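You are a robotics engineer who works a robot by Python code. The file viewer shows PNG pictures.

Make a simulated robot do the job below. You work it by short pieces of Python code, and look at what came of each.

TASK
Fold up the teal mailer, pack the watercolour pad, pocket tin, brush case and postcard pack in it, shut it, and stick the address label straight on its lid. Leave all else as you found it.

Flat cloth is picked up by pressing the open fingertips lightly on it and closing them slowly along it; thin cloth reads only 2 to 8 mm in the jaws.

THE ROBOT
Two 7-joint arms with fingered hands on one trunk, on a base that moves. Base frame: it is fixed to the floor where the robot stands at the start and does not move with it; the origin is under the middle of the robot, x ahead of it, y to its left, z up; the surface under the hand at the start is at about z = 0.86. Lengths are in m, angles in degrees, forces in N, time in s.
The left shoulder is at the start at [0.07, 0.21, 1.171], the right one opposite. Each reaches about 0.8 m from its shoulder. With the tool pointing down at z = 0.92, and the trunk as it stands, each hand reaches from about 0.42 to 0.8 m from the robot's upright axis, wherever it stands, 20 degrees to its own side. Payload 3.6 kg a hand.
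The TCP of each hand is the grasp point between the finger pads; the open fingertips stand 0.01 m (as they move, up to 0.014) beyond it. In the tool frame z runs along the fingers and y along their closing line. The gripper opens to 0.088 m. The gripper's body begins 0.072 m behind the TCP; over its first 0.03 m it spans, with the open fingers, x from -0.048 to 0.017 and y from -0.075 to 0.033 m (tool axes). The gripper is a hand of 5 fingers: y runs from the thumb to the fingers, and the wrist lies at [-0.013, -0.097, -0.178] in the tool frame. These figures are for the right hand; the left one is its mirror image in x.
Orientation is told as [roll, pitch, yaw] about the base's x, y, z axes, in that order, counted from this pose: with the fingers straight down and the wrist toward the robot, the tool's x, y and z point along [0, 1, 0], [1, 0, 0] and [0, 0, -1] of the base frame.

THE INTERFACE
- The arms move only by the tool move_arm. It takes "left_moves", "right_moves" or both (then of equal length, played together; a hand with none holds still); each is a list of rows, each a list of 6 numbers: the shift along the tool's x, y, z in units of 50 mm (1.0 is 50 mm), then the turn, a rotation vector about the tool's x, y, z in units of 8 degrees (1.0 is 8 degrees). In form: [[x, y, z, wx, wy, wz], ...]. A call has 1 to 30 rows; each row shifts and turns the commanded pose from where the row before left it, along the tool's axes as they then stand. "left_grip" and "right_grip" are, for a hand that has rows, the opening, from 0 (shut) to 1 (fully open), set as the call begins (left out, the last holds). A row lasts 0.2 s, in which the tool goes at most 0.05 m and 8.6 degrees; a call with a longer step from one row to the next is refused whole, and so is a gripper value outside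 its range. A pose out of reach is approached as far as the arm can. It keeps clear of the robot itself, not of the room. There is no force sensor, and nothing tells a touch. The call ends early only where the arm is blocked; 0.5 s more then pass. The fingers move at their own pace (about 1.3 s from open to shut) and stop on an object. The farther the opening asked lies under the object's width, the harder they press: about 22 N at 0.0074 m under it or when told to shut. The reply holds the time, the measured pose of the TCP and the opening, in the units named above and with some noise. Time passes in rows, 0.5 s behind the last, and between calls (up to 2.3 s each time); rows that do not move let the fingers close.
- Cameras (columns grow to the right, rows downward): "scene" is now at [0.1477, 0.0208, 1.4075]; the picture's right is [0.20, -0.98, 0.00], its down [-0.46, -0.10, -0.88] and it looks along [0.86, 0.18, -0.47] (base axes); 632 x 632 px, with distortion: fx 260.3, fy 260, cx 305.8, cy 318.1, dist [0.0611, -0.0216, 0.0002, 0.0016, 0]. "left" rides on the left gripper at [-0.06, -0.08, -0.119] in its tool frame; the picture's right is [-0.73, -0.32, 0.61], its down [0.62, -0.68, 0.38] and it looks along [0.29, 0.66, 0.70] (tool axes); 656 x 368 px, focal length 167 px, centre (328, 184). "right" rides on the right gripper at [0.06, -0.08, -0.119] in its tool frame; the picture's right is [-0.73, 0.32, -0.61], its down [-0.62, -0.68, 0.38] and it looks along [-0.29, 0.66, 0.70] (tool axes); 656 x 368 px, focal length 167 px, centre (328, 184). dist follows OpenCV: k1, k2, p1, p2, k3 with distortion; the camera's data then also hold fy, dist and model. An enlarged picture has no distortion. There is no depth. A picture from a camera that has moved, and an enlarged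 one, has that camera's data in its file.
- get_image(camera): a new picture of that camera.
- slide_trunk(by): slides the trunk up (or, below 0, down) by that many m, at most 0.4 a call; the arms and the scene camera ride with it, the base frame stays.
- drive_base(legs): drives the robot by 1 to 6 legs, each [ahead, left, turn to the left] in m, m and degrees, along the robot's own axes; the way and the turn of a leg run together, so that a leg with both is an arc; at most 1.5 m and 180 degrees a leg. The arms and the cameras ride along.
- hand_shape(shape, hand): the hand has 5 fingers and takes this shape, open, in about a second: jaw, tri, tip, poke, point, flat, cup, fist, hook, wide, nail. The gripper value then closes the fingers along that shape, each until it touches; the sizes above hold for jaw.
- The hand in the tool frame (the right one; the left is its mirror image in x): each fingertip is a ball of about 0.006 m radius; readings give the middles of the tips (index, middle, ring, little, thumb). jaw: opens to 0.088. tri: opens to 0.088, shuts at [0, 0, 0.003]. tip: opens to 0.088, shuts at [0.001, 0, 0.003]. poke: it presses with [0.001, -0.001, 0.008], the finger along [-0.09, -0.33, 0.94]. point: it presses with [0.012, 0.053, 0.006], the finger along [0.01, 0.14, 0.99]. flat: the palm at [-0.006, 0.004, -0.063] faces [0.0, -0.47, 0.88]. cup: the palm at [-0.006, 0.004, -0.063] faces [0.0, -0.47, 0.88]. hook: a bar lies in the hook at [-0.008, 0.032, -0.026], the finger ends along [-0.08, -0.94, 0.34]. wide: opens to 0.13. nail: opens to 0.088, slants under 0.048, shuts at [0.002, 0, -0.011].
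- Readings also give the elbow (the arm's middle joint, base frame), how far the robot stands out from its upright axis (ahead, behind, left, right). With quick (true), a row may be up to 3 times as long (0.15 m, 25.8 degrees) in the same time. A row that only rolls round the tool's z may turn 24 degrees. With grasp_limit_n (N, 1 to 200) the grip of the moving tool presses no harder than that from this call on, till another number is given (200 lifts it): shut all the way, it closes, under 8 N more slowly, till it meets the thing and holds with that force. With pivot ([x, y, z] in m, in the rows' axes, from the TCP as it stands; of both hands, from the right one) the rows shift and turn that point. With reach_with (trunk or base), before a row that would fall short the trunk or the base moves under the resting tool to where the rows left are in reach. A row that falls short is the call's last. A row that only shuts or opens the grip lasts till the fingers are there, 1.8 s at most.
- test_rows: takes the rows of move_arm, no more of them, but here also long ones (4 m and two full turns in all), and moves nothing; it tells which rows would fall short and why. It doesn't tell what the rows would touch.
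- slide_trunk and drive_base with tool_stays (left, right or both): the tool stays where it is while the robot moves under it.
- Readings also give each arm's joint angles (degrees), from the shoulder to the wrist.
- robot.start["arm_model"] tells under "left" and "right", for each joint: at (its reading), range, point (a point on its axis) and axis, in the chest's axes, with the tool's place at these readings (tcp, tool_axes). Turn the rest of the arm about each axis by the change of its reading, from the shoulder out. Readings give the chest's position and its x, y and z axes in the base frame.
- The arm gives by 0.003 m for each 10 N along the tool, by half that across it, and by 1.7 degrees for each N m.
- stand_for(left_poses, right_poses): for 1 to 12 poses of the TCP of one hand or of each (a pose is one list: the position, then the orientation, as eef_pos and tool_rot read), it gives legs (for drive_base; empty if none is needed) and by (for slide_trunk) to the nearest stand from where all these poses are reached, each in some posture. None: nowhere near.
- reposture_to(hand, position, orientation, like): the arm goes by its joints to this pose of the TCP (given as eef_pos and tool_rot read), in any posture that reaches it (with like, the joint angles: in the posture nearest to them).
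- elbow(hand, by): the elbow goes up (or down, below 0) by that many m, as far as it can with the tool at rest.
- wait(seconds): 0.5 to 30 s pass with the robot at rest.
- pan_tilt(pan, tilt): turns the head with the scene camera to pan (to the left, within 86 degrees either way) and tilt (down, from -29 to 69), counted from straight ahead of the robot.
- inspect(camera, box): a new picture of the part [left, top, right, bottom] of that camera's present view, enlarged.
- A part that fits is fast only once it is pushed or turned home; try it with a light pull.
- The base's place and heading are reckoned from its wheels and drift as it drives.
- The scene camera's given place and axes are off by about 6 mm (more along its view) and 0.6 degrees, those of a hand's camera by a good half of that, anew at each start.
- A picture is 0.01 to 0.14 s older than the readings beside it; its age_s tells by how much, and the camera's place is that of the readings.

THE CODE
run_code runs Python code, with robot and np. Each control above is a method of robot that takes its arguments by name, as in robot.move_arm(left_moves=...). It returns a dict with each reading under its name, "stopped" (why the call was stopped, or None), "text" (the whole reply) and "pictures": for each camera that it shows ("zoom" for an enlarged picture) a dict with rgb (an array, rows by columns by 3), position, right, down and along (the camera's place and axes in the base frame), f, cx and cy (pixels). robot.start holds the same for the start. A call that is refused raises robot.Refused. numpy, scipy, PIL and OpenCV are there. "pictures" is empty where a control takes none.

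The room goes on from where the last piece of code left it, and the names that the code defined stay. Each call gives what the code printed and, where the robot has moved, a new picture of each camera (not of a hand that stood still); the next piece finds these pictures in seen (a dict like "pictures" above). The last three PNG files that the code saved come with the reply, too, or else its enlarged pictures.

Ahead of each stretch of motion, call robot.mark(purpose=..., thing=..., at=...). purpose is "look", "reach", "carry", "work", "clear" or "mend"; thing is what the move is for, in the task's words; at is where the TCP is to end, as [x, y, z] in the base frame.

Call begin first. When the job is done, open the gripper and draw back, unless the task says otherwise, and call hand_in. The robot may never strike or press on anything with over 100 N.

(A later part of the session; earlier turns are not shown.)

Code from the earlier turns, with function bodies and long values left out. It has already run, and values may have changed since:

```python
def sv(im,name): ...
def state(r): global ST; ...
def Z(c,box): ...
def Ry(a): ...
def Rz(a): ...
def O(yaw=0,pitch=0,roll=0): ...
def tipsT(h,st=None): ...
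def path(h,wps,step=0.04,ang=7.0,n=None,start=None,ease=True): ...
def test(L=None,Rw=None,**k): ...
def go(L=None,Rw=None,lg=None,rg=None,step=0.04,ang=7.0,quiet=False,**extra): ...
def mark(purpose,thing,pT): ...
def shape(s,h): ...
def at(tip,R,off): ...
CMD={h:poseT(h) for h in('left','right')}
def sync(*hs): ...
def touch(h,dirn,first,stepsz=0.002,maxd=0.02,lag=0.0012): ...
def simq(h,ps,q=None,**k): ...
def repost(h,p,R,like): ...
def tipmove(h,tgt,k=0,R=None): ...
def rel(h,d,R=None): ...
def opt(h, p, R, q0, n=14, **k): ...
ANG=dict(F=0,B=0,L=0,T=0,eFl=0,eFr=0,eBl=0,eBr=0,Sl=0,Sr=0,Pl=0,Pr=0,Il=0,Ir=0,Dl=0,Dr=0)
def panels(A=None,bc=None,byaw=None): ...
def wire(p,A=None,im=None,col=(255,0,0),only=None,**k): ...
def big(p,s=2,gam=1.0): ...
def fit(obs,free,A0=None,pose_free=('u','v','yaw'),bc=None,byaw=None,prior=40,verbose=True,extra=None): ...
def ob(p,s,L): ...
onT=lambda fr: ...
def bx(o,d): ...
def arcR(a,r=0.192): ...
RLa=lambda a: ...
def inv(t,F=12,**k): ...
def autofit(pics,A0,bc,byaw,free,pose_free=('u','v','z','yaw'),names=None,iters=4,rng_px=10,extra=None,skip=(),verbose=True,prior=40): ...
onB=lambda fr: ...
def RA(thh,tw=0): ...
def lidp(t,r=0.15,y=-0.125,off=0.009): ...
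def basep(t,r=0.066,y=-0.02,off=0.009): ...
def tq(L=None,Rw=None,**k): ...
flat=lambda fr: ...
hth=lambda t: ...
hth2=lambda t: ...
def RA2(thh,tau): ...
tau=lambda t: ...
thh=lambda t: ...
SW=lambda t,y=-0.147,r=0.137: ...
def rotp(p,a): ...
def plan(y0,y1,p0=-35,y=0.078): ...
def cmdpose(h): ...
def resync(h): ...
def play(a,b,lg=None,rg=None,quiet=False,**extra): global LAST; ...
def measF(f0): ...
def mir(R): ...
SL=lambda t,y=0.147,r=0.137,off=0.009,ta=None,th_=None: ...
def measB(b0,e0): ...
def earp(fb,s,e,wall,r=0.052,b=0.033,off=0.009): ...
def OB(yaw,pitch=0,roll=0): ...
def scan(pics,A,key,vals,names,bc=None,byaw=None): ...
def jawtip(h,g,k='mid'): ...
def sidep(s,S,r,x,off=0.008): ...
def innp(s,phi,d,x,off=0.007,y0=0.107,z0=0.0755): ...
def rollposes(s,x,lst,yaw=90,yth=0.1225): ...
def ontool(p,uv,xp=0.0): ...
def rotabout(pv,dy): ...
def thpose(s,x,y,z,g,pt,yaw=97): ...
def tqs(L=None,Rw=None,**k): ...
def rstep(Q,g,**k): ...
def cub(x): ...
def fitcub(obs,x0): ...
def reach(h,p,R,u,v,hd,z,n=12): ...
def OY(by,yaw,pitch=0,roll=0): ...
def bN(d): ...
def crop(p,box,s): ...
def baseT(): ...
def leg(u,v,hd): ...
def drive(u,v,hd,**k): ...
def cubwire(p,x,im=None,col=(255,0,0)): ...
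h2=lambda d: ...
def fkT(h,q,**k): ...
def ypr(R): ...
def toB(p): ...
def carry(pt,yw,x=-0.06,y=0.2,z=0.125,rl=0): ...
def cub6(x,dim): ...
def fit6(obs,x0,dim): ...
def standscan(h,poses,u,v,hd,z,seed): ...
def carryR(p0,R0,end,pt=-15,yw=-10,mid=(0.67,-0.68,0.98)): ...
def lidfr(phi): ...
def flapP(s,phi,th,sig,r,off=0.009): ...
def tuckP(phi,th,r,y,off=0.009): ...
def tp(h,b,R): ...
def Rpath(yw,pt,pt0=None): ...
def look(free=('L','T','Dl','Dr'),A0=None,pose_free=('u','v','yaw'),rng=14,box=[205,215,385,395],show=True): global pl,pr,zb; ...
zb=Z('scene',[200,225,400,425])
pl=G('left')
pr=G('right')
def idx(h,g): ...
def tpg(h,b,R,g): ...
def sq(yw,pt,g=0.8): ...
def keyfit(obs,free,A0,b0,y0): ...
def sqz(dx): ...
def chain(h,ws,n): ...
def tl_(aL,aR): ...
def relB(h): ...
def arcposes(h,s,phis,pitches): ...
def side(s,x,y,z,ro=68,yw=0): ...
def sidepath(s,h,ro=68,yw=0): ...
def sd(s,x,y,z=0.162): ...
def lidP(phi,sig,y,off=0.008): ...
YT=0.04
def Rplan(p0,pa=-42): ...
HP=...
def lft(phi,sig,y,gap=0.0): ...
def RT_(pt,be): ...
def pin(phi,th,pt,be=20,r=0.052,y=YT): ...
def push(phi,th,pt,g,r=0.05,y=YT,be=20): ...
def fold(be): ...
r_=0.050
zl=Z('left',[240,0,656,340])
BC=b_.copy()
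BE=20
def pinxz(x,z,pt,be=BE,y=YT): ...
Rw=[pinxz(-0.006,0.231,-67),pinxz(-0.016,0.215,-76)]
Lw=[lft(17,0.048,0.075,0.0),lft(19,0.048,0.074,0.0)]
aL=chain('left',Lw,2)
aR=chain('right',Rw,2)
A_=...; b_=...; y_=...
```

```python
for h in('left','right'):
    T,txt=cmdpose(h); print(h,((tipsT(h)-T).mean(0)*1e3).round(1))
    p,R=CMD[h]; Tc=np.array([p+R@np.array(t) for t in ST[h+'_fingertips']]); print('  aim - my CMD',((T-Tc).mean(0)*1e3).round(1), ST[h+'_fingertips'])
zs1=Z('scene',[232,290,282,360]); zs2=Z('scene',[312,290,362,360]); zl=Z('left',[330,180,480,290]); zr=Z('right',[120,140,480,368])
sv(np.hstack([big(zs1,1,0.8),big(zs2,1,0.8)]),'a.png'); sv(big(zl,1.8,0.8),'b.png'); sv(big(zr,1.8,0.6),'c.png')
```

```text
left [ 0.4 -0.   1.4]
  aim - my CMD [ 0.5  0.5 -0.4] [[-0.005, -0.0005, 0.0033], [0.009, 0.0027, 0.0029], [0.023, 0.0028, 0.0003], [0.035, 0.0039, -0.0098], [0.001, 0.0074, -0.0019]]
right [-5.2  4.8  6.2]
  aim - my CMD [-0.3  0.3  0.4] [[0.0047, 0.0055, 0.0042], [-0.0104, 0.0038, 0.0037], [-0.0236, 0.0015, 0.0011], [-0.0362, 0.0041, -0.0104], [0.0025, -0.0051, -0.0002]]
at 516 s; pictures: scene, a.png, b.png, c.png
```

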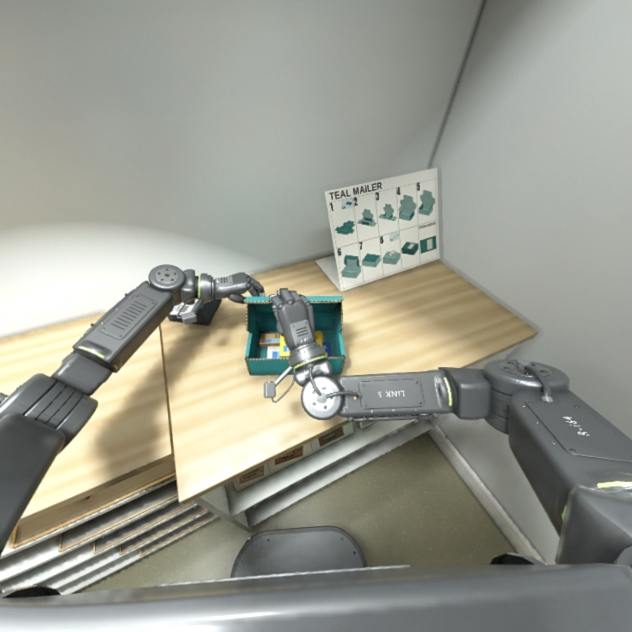

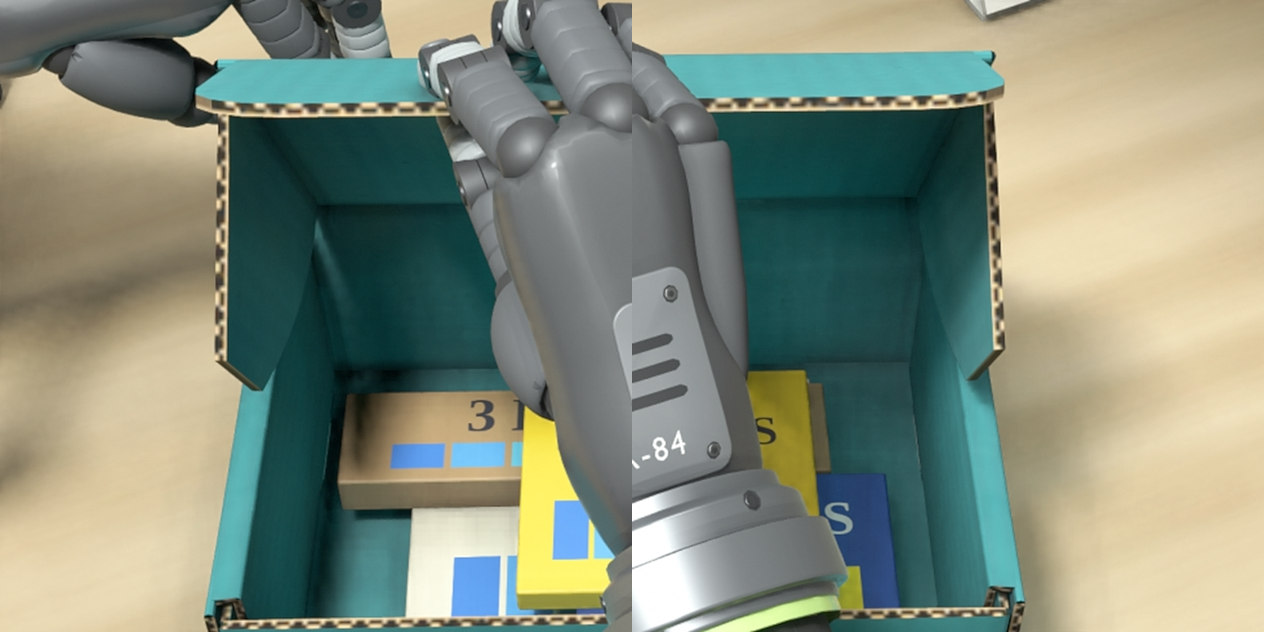

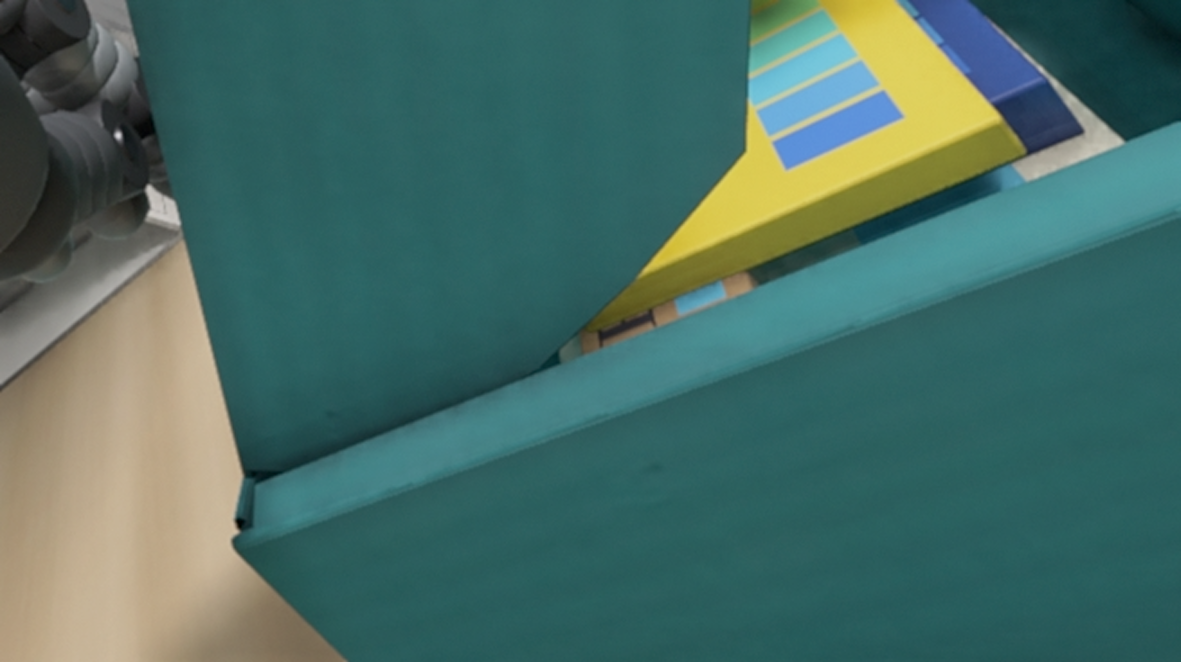

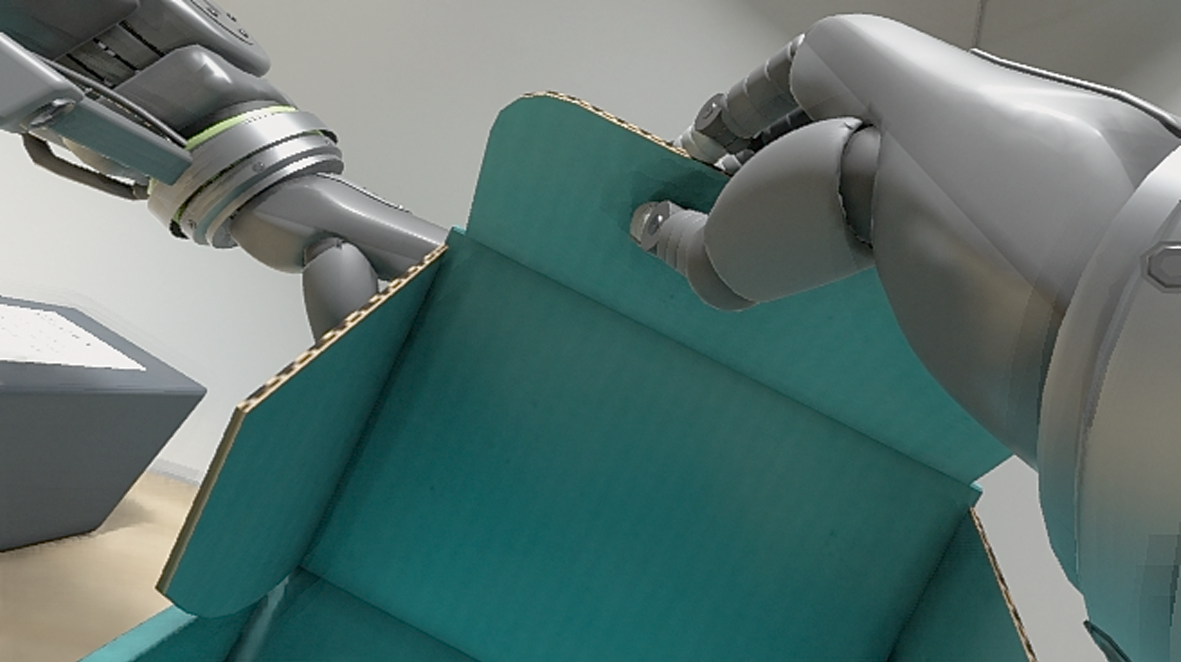

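```python
BC=b_.copy(); BYAW=y_; ANG.update(A_)
print(toB(CMD['right'][0]+CMD['right'][1]@[0,0,0.003]).round(4),toB(tipsT('left')[0]).round(4),lidP(30,0.047,0.08).round(4))
BE=22
Rw=[pinxz(-0.030,0.198,-84,BE,0.041),pinxz(-0.035,0.176,-92,BE,0.041)]
aR=chain('right',Rw,3)
if tl_(None,aR):
    play(None,aR)
    print(np.array([toB(t) for t in tipsT('right')]).round(4))
    A_,b_,y_=look(free=('B','L','T'),A0=dict(L=36,T=60),box=[195,205,405,415],rng=14); print(toB(b_))
```

```text
[-0.0246  0.0389  0.215 ] [0.0567 0.0827 0.1206] [0.059  0.08   0.1196]
NOTE ["right joints allow a turn about the tool's z of: [130.0, -200.0]"]
right p [ 0.6827 -0.3372  1.0376] err mm [-5.8  0.9  1.7] rot [-0.6  0.1  0.3] w 0.0025 q [42, 26, -90, 100, -94, -73, 120] elb [ 0.34 -0.57  1.02]
[[-0.0426  0.0439  0.1825]
 [-0.0382  0.0307  0.1822]
 [-0.0335  0.0171  0.1797]
 [-0.0395  0.0011  0.1823]
 [-0.0443  0.0412  0.1735]]
{'B': 89.7, 'L': 32.2, 'T': 65.2} [ 0.7114 -0.3903  0.86  ] -23.24 n 201 med 1.14
[0.0034 0.0005 0.    ]
at 518 s; pictures: scene, right, a.png, b.png
```

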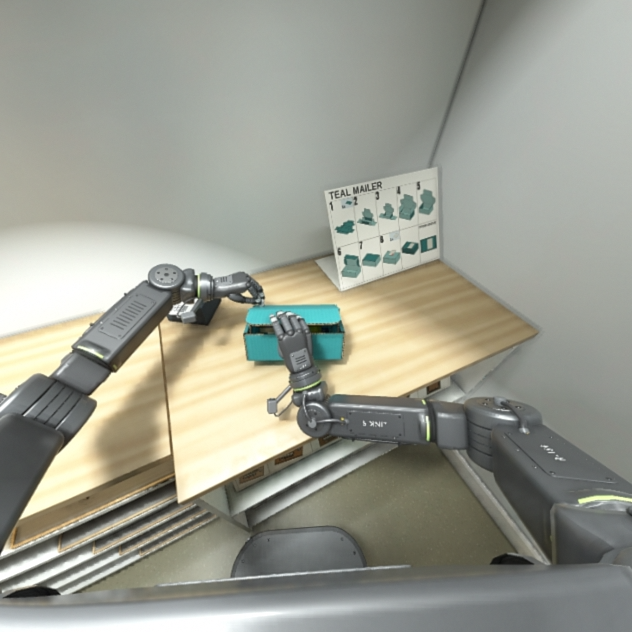

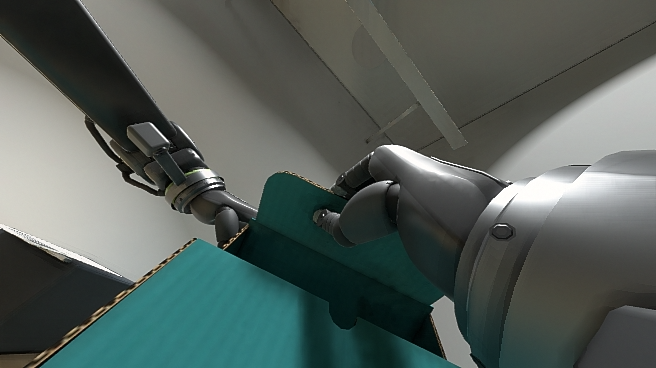

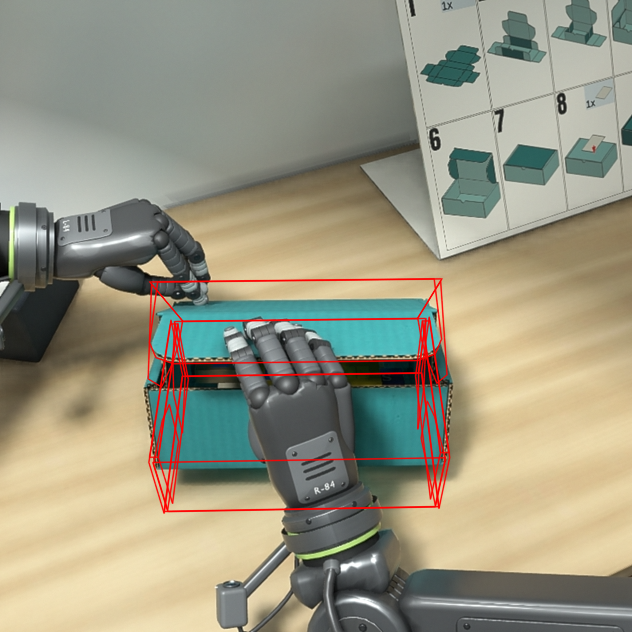

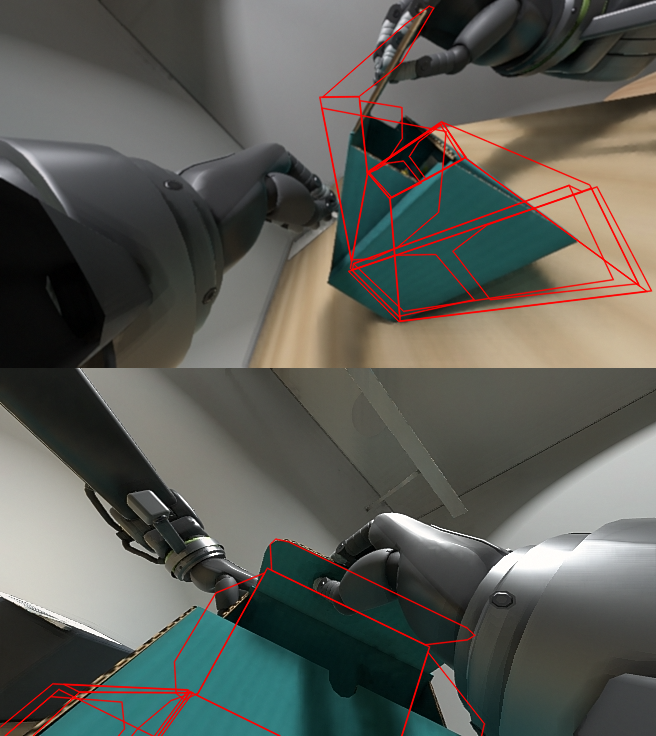

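```python
def tiltpose(b,y,t): return np.array(b)+Rz(y)@(np.array([0.0735,0,-0.0015])+Ry(t)@np.array([-0.0735,0,0.0015]))
bestf=None
for t0,L0,T0 in ((22,62,30),(27,68,30),(18,58,28)):
    A,b,y=autofit([zb,pl,pr],{**ANG,'B':87,'L':L0,'T':T0,'tilt':t0},tiltpose(BC,BYAW,t0),BYAW,['tilt','L','T'],pose_free=('u','v','z','yaw'),rng_px=14,iters=7)
    if bestf is None: bestf=(A,b,y)
A_,b_,y_=bestf
sv(wire(zb,A_,bc=b_,byaw=y_),'a.png'); sv(np.vstack([wire(pl,A_,bc=b_,byaw=y_),wire(pr,A_,bc=b_,byaw=y_)]),'b.png')
zl=Z('left',[280,0,620,340]); sv(big(zl,2,0.8),'c.png')
```

```text
{'tilt': 20.8, 'L': 71.0, 'T': 9.6} [ 0.7195 -0.3928  0.8827] -22.94 n 436 med 0.84
{'tilt': 27.8, 'L': 77.5, 'T': 4.2} [ 0.7174 -0.3907  0.8932] -22.3 n 366 med 0.97
{'tilt': 18.9, 'L': 69.7, 'T': -8.7} [ 0.7188 -0.3939  0.8813] -23.09 n 462 med 0.96
at 520 s; pictures: a.png, b.png, c.png
```

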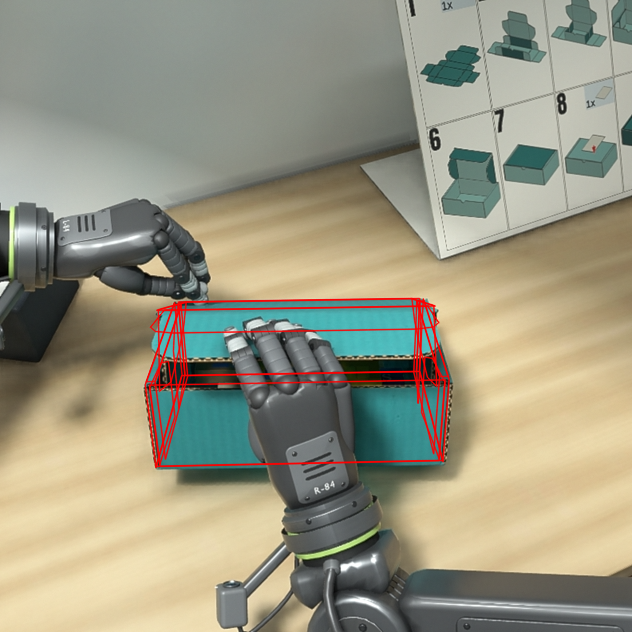

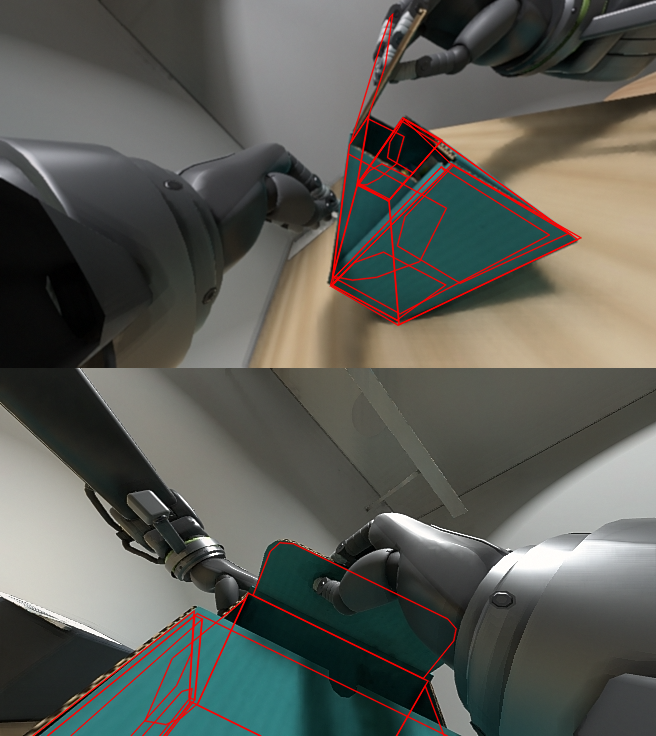

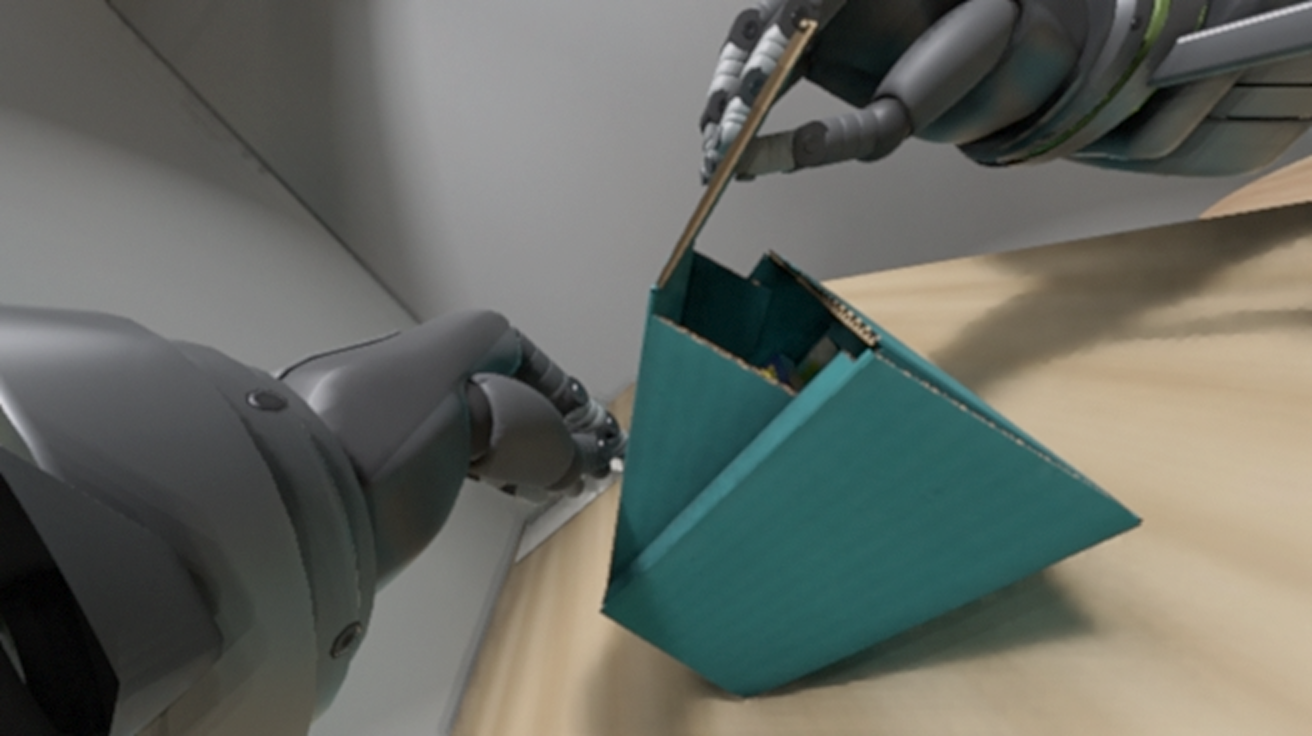

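```python
import inspect as _ins
print(BC,BYAW,ANG)
from PIL import Image
ims=[robot.get_image(camera=c)['pictures'][c] for c in ['scene','left','right']]
for c,p in zip(['scene','left','right'],ims):
    Image.fromarray(p['rgb']).resize((p['rgb'].shape[1]*3//2,p['rgb'].shape[0]*3//2)).save(c+'_now.png')
```

```text
[ 0.708  -0.3895  0.86  ] -22.638575513966448 {'F': 89, 'B': np.float64(87.26747679347524), 'L': np.float64(32.65069013366092), 'T': np.float64(24.292697088942777), 'eFl': np.float64(91.81585801874314), 'eFr': np.float64(94.60416258954251), 'eBl': np.float64(93.6603920624264), 'eBr': np.float64(96.16041702808137), 'Sl': 90, 'Sr': 90, 'Pl': 90, 'Pr': 90, 'Il': 90, 'Ir': 90, 'Dl': 85, 'Dr': 85}
at 523 s; pictures: scene_now.png, left_now.png, right_now.png
```

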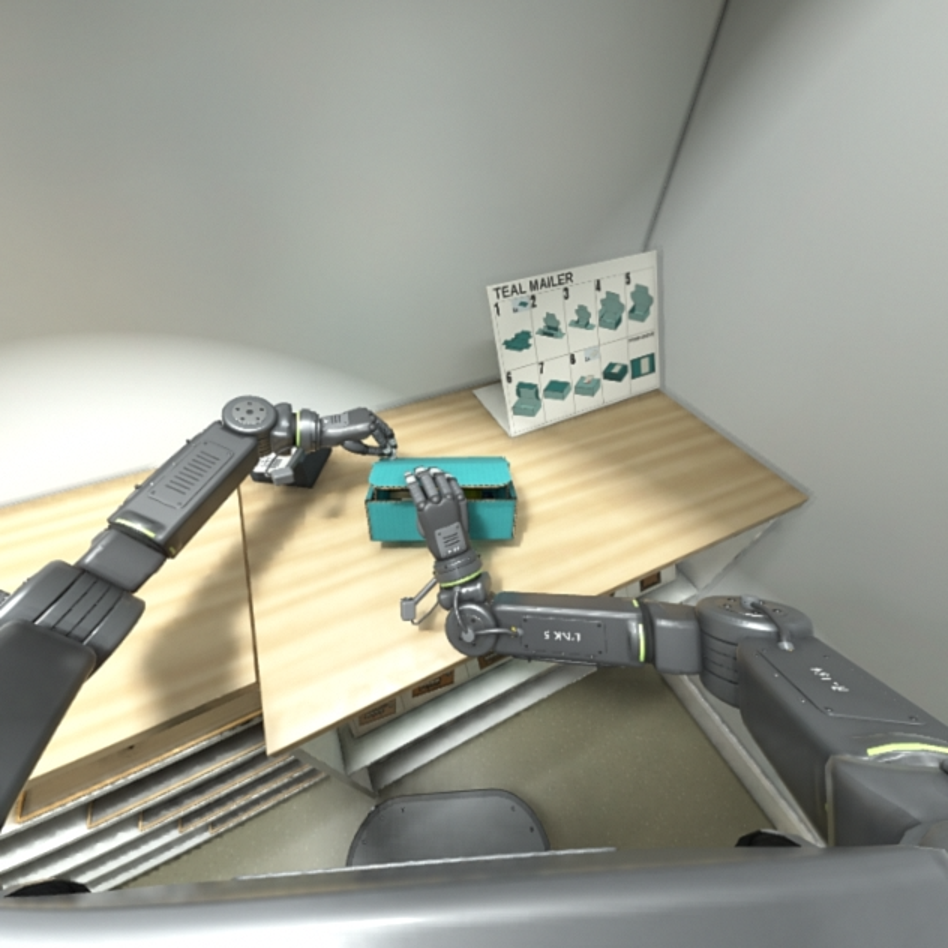

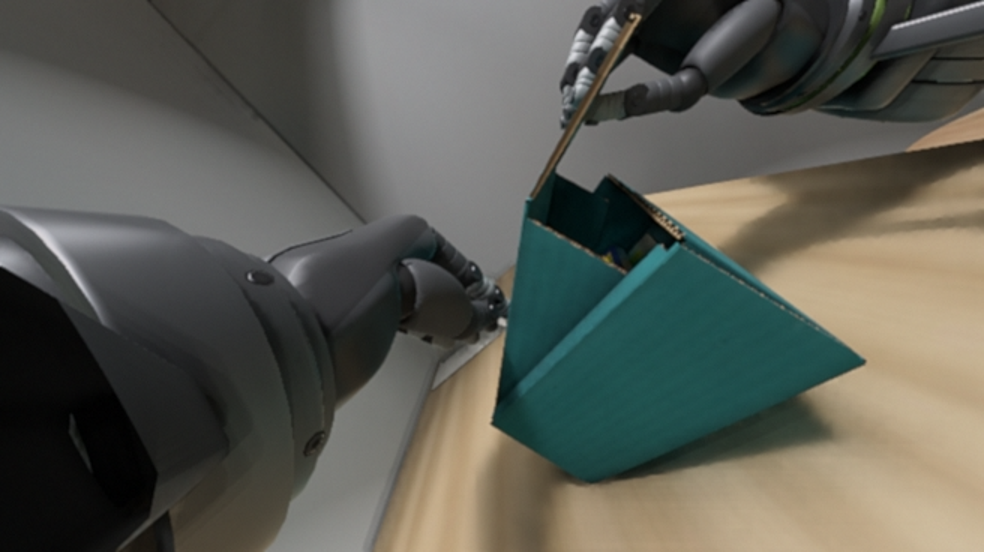

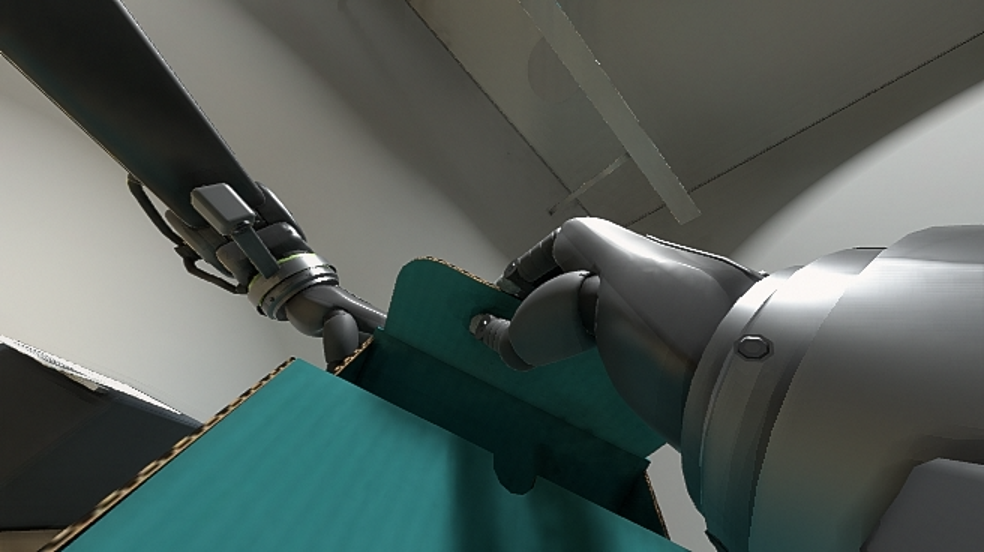

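```python
import dis
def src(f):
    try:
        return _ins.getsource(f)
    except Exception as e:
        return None
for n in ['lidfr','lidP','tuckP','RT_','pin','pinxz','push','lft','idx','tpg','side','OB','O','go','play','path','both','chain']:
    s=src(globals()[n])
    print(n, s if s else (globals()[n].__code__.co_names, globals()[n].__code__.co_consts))
p=robot.inspect(camera='scene',box=[320,160,445,295])['pictures']['zoom']
Image.fromarray(p['rgb']).save('card.png')
print(p['rgb'].shape)
```

```text
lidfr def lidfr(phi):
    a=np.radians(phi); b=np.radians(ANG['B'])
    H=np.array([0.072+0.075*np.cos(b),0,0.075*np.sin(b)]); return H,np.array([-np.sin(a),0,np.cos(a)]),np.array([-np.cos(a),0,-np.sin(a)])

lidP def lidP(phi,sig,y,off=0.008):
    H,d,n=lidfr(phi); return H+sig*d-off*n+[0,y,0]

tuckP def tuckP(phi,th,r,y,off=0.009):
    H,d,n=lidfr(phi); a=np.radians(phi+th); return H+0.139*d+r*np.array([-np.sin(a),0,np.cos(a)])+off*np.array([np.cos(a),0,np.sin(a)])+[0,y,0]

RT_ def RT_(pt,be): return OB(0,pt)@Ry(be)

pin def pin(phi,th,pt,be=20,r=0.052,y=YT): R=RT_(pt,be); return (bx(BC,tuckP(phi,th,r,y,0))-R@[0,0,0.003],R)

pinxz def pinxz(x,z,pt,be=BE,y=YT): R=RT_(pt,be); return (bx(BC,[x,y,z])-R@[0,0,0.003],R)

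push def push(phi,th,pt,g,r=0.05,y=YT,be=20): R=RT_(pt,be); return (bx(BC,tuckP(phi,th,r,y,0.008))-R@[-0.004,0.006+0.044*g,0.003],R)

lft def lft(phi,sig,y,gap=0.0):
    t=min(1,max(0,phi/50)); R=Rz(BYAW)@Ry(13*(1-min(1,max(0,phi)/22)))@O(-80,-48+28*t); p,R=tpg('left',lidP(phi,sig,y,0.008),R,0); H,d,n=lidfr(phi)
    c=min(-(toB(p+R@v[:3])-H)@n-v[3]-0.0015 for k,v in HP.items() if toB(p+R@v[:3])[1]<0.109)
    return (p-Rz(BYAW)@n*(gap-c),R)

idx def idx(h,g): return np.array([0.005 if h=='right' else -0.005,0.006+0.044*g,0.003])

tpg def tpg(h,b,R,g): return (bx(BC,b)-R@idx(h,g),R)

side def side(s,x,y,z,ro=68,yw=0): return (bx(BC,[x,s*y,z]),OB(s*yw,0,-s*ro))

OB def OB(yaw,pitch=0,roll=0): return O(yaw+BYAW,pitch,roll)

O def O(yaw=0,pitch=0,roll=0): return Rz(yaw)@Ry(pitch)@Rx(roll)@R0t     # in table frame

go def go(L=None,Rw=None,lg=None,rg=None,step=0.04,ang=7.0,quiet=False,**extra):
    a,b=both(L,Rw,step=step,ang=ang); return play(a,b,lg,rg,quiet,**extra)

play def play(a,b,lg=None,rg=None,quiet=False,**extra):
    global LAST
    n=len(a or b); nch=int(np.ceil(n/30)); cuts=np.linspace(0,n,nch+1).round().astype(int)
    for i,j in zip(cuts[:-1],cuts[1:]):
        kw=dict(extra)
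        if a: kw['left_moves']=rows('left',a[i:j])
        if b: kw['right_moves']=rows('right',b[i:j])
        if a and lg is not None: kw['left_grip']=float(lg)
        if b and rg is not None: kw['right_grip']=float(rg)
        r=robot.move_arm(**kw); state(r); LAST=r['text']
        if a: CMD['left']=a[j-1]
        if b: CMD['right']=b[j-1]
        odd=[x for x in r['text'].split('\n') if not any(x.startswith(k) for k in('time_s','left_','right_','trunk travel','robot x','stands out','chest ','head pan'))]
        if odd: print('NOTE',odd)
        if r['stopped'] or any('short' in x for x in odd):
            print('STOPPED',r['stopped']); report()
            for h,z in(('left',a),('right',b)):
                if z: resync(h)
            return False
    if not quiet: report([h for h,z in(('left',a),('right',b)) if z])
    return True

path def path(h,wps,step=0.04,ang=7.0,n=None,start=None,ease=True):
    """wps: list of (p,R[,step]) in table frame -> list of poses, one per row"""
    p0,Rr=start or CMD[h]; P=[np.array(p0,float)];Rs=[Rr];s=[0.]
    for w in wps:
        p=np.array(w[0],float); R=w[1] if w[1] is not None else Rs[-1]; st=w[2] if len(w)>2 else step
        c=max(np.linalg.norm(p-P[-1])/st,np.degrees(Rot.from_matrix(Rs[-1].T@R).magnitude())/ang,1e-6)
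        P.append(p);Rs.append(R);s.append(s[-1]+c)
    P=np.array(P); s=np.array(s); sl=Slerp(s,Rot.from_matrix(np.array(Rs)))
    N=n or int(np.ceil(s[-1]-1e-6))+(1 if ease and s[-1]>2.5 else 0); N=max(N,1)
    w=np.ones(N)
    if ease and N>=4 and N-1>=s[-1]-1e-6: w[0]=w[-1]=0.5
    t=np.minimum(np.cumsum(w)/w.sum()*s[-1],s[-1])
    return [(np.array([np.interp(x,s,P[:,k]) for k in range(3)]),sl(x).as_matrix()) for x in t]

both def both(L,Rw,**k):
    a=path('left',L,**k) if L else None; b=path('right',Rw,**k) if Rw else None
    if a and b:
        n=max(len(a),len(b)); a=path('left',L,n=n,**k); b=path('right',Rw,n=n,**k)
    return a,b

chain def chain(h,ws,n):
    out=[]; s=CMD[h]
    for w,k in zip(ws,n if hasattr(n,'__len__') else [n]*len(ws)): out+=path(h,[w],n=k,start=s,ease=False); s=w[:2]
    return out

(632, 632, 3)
at 525 s; pictures: card.png
```

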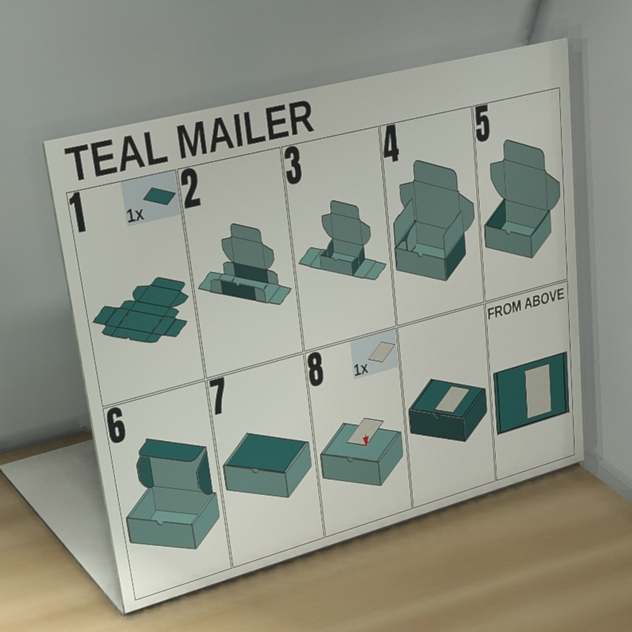

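```python
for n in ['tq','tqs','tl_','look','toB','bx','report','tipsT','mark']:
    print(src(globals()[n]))
print(CMD['left'][0],ypr(CMD['left'][1]),CMD['right'][0],ypr(CMD['right'][1]))
print('L tips',np.round([toB(p) for p in tipsT('left')],4))
print('R tips',np.round([toB(p) for p in tipsT('right')],4))
print(HP.keys())
```

```text
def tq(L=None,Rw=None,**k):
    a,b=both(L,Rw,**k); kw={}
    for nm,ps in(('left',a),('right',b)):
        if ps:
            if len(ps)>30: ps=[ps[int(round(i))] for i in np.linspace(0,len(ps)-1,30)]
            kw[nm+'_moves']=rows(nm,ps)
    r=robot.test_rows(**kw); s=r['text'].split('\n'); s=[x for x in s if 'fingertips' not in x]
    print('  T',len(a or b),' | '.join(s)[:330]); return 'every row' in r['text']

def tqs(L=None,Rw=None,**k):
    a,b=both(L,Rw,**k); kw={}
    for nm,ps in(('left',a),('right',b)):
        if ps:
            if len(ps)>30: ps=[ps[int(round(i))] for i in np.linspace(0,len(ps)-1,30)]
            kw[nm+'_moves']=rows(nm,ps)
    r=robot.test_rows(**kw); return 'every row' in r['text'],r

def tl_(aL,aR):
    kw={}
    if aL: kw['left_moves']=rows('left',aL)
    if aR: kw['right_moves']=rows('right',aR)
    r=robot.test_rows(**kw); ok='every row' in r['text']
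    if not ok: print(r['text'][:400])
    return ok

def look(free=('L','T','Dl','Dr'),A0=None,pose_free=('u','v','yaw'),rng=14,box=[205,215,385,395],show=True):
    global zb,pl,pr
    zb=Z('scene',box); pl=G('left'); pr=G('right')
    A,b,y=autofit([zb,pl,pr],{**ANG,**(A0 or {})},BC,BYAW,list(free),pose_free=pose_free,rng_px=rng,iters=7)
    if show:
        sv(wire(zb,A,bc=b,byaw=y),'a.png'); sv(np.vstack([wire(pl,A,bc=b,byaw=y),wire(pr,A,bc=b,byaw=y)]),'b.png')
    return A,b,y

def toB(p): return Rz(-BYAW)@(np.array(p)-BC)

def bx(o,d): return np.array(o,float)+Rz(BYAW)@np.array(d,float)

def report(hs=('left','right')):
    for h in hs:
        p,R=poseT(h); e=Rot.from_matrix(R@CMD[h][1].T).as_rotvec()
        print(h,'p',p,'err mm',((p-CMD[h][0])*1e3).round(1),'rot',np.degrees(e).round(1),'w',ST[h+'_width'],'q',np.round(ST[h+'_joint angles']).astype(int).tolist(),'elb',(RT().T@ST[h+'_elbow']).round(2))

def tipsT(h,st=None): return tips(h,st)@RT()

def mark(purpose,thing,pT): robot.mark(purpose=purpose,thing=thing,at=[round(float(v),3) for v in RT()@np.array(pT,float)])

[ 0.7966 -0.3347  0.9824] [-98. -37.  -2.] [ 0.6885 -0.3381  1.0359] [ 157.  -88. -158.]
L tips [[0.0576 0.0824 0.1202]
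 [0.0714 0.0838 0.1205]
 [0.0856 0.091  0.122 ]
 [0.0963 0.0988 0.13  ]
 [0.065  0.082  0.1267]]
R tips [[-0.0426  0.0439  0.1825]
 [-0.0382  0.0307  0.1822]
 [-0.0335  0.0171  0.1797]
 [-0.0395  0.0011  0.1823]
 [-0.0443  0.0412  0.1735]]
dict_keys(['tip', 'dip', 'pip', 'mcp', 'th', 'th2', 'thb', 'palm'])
at 525 s; pictures: none, as the robot has not moved
```

```python
def bst(x,pt=-10,yw=-87,y=0.045,z=0.056,tl=0): return (bx(BC,[x,y,z]),Rz(BYAW)@Ry(tl)@O(yw,pt))
for pt in (0,-8,-15,-22):
  for tl in (0,10):
    w=[bst(0.115,pt=-20,y=0.07,z=0.11,yw=-82),bst(0.112,pt,tl=tl),bst(0.086,pt,tl=tl)]
    ok,r=tqs(L=w)
    a=path('left',w)
    try:
        q=simq('left',a)
        print(pt,tl,ok,np.round(q[-1] if np.ndim(q)>1 else q))
    except Exception as e:
        print(pt,tl,ok,e)
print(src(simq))
for (ph,th,pt) in [(35,30,-88),(28,45,-88),(25,70,-90),(25,90,-92),(25,112,-92)]:
    w=pin(ph,th,pt,22,0.047,0.041); print(ph,th,toB(w[0]).round(3),tqs(Rw=[w])[0])
```

```text
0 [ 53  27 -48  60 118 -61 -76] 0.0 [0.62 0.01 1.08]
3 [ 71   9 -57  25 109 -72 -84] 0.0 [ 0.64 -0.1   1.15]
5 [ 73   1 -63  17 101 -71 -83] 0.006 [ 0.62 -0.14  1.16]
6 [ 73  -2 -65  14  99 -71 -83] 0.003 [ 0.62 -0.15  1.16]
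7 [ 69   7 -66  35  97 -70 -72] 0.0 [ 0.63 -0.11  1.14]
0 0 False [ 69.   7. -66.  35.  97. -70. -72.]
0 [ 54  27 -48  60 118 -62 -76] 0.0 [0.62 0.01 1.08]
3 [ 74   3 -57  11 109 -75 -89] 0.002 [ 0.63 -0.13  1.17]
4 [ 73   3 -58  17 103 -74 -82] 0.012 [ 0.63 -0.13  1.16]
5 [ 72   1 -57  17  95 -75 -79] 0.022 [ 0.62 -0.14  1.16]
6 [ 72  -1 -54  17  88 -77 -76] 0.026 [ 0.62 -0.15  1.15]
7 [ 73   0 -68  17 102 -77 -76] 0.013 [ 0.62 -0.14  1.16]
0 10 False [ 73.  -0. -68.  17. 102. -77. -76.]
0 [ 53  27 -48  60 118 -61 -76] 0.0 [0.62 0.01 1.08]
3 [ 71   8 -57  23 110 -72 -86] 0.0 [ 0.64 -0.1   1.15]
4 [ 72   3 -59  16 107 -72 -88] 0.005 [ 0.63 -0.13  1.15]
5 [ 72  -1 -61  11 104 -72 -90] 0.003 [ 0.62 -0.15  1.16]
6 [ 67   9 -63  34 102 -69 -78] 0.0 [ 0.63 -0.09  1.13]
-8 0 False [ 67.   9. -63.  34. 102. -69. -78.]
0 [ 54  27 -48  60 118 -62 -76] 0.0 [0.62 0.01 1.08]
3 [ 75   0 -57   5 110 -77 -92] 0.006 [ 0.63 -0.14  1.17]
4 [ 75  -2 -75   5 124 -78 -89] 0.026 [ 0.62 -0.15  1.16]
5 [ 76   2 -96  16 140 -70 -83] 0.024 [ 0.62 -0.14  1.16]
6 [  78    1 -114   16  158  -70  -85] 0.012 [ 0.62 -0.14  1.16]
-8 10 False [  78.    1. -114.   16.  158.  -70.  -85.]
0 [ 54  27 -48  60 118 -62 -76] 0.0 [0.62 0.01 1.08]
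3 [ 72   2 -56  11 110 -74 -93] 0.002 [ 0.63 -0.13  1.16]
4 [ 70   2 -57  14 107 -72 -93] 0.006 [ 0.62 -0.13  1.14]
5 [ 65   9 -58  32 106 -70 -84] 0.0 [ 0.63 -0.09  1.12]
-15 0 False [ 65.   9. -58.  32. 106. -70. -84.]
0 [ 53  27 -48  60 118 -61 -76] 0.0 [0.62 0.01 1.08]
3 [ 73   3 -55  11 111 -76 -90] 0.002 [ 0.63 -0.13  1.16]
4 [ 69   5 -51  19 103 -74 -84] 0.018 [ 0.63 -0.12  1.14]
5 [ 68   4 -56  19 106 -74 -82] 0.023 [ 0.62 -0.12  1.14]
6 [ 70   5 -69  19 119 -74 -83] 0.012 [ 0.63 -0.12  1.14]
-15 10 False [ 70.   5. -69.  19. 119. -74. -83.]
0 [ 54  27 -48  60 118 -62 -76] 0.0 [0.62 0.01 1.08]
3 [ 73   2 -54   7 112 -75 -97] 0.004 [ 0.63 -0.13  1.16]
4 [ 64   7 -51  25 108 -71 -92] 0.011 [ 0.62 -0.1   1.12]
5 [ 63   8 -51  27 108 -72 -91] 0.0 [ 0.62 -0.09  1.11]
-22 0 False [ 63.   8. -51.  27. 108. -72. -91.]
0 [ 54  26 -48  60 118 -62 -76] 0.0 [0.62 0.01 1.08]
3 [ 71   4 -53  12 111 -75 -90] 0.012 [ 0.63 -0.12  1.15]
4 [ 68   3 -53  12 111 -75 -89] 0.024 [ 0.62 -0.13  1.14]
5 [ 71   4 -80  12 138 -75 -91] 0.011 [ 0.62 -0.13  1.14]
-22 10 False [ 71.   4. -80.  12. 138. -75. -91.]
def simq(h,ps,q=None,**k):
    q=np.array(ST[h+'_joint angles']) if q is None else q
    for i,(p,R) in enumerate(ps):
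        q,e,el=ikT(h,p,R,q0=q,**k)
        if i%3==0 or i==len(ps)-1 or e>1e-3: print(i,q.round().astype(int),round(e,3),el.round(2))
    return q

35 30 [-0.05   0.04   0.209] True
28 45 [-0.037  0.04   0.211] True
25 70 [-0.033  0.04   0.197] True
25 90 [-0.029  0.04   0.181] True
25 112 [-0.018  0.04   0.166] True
at 532 s; pictures: scene
```

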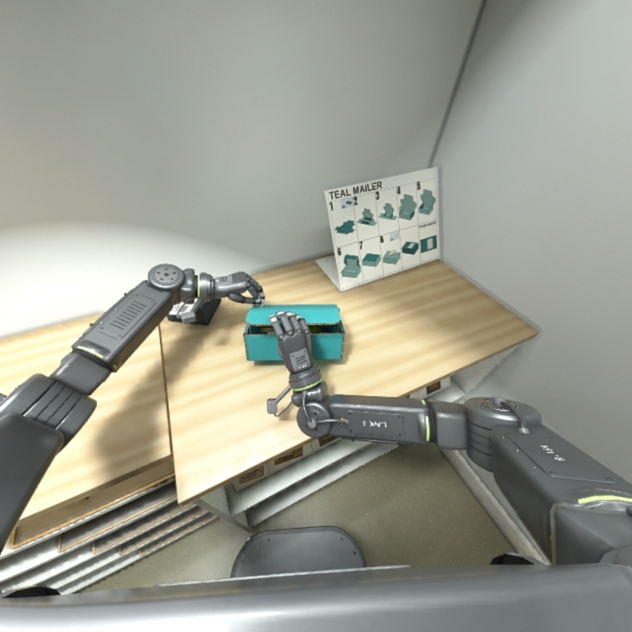

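```python
print(HP)
def bs1(x,pt,yw,y=0.041,z=0.061,tl=0):
    R=Rz(BYAW)@Ry(tl)@O(yw,pt); return tpg('left',[x,y,z],R,0)
def hpB(w): return {k:np.round(toB(w[0]+w[1]@v[:3]),3).tolist()+[float(v[3])] for k,v in HP.items()}
import io,contextlib
for yw in (-75,-85,-95):
 for pt in (-30,-40,-50,-60):
  for tl in (0,):
    w=[bs1(0.115,-37,-76,y=0.07,z=0.11),bs1(0.110,pt,yw,tl=tl),bs1(0.085,pt,yw,tl=tl)]
    ok,r=tqs(L=w)
    a=path('left',w)
    with contextlib.redirect_stdout(io.StringIO()):
        q=simq('left',a)
    print(yw,pt,tl,ok,np.round(q))
print(hpB(bs1(0.085,-45,-85)))
```

```text
{'tip': (-0.005, 0.003, 0.004, 0.0065), 'dip': (-0.006, 0.018, -0.012, 0.007), 'pip': (-0.008, 0.027, -0.03, 0.0075), 'mcp': (-0.011, 0.022, -0.068, 0.009), 'th': (0.003, 0.007, -0.001, 0.007), 'th2': (-0.001, -0.02, -0.02, 0.008), 'thb': (-0.004, -0.03, -0.06, 0.015), 'palm': (-0.008, -0.01, -0.09, 0.012)}
-75 -30 0 True [ 54.  18. -51.  49. 114. -56. -81.]
-75 -40 0 True [ 50.  16. -44.  43. 122. -60. -93.]
-75 -50 0 False [  50.   11.  -35.   31.  126.  -68. -105.]
-75 -60 0 False [  54.    6.  -48.   15.  150.  -71. -118.]
-85 -30 0 False [  67.    2.  -51.    7.  120.  -77. -104.]
-85 -40 0 False [  62.    9.  -58.   18.  136.  -74. -106.]
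-85 -50 0 False [  61.    8.  -65.   15.  153.  -75. -113.]
-85 -60 0 False [  58.    6.  -62.   12.  159.  -76. -117.]
-95 -30 0 False [  69.    5.  -78.   13.  144.  -76. -106.]
-95 -40 0 False [  65.    7.  -69.   14.  144.  -77. -109.]
-95 -50 0 False [  61.    9.  -61.   19.  145.  -75. -110.]
-95 -60 0 False [  59.   10.  -69.   22.  161.  -71. -114.]
{'tip': [0.085, 0.042, 0.058, 0.0065], 'dip': [0.084, 0.043, 0.08, 0.007], 'pip': [0.081, 0.049, 0.099, 0.0075], 'mcp': [0.076, 0.079, 0.123, 0.009], 'th': [0.093, 0.044, 0.065, 0.007], 'th2': [0.086, 0.076, 0.059, 0.008], 'thb': [0.08, 0.111, 0.08, 0.015], 'palm': [0.075, 0.118, 0.115, 0.012]}
at 540 s; pictures: scene, right
```

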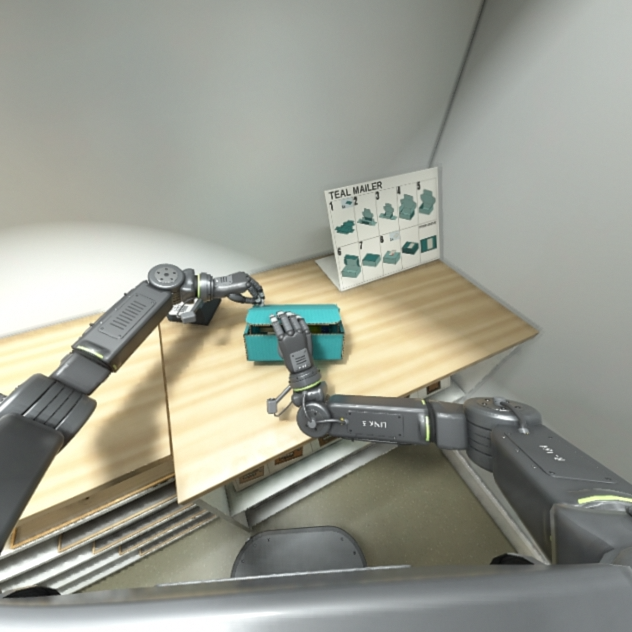

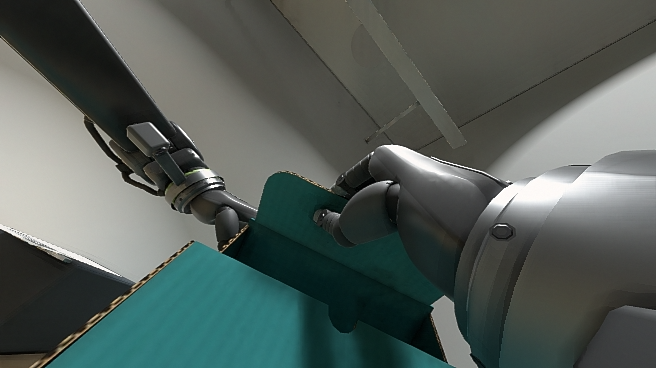

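```python
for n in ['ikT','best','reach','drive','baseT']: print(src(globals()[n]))
print(baseT())
```

```text
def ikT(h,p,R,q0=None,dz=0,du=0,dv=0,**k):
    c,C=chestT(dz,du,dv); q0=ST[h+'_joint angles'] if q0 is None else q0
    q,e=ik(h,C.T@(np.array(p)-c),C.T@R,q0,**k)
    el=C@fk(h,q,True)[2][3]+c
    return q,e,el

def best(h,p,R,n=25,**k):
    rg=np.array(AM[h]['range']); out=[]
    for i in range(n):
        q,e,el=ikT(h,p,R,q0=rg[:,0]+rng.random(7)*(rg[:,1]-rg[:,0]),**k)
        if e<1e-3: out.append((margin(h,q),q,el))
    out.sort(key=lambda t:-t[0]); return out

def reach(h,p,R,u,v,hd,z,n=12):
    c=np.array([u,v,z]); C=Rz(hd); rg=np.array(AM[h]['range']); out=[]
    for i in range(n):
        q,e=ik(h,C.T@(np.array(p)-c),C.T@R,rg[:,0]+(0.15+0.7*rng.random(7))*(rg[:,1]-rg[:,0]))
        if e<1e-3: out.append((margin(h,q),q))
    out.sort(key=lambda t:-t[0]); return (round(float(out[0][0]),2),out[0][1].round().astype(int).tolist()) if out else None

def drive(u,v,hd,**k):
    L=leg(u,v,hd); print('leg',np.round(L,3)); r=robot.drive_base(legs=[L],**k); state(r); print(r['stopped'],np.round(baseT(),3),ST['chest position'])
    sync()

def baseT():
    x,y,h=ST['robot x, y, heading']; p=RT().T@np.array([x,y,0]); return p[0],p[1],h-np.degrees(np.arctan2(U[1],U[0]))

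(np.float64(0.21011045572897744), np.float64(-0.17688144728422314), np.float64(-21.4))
at 540 s; pictures: none, as the robot has not moved
```

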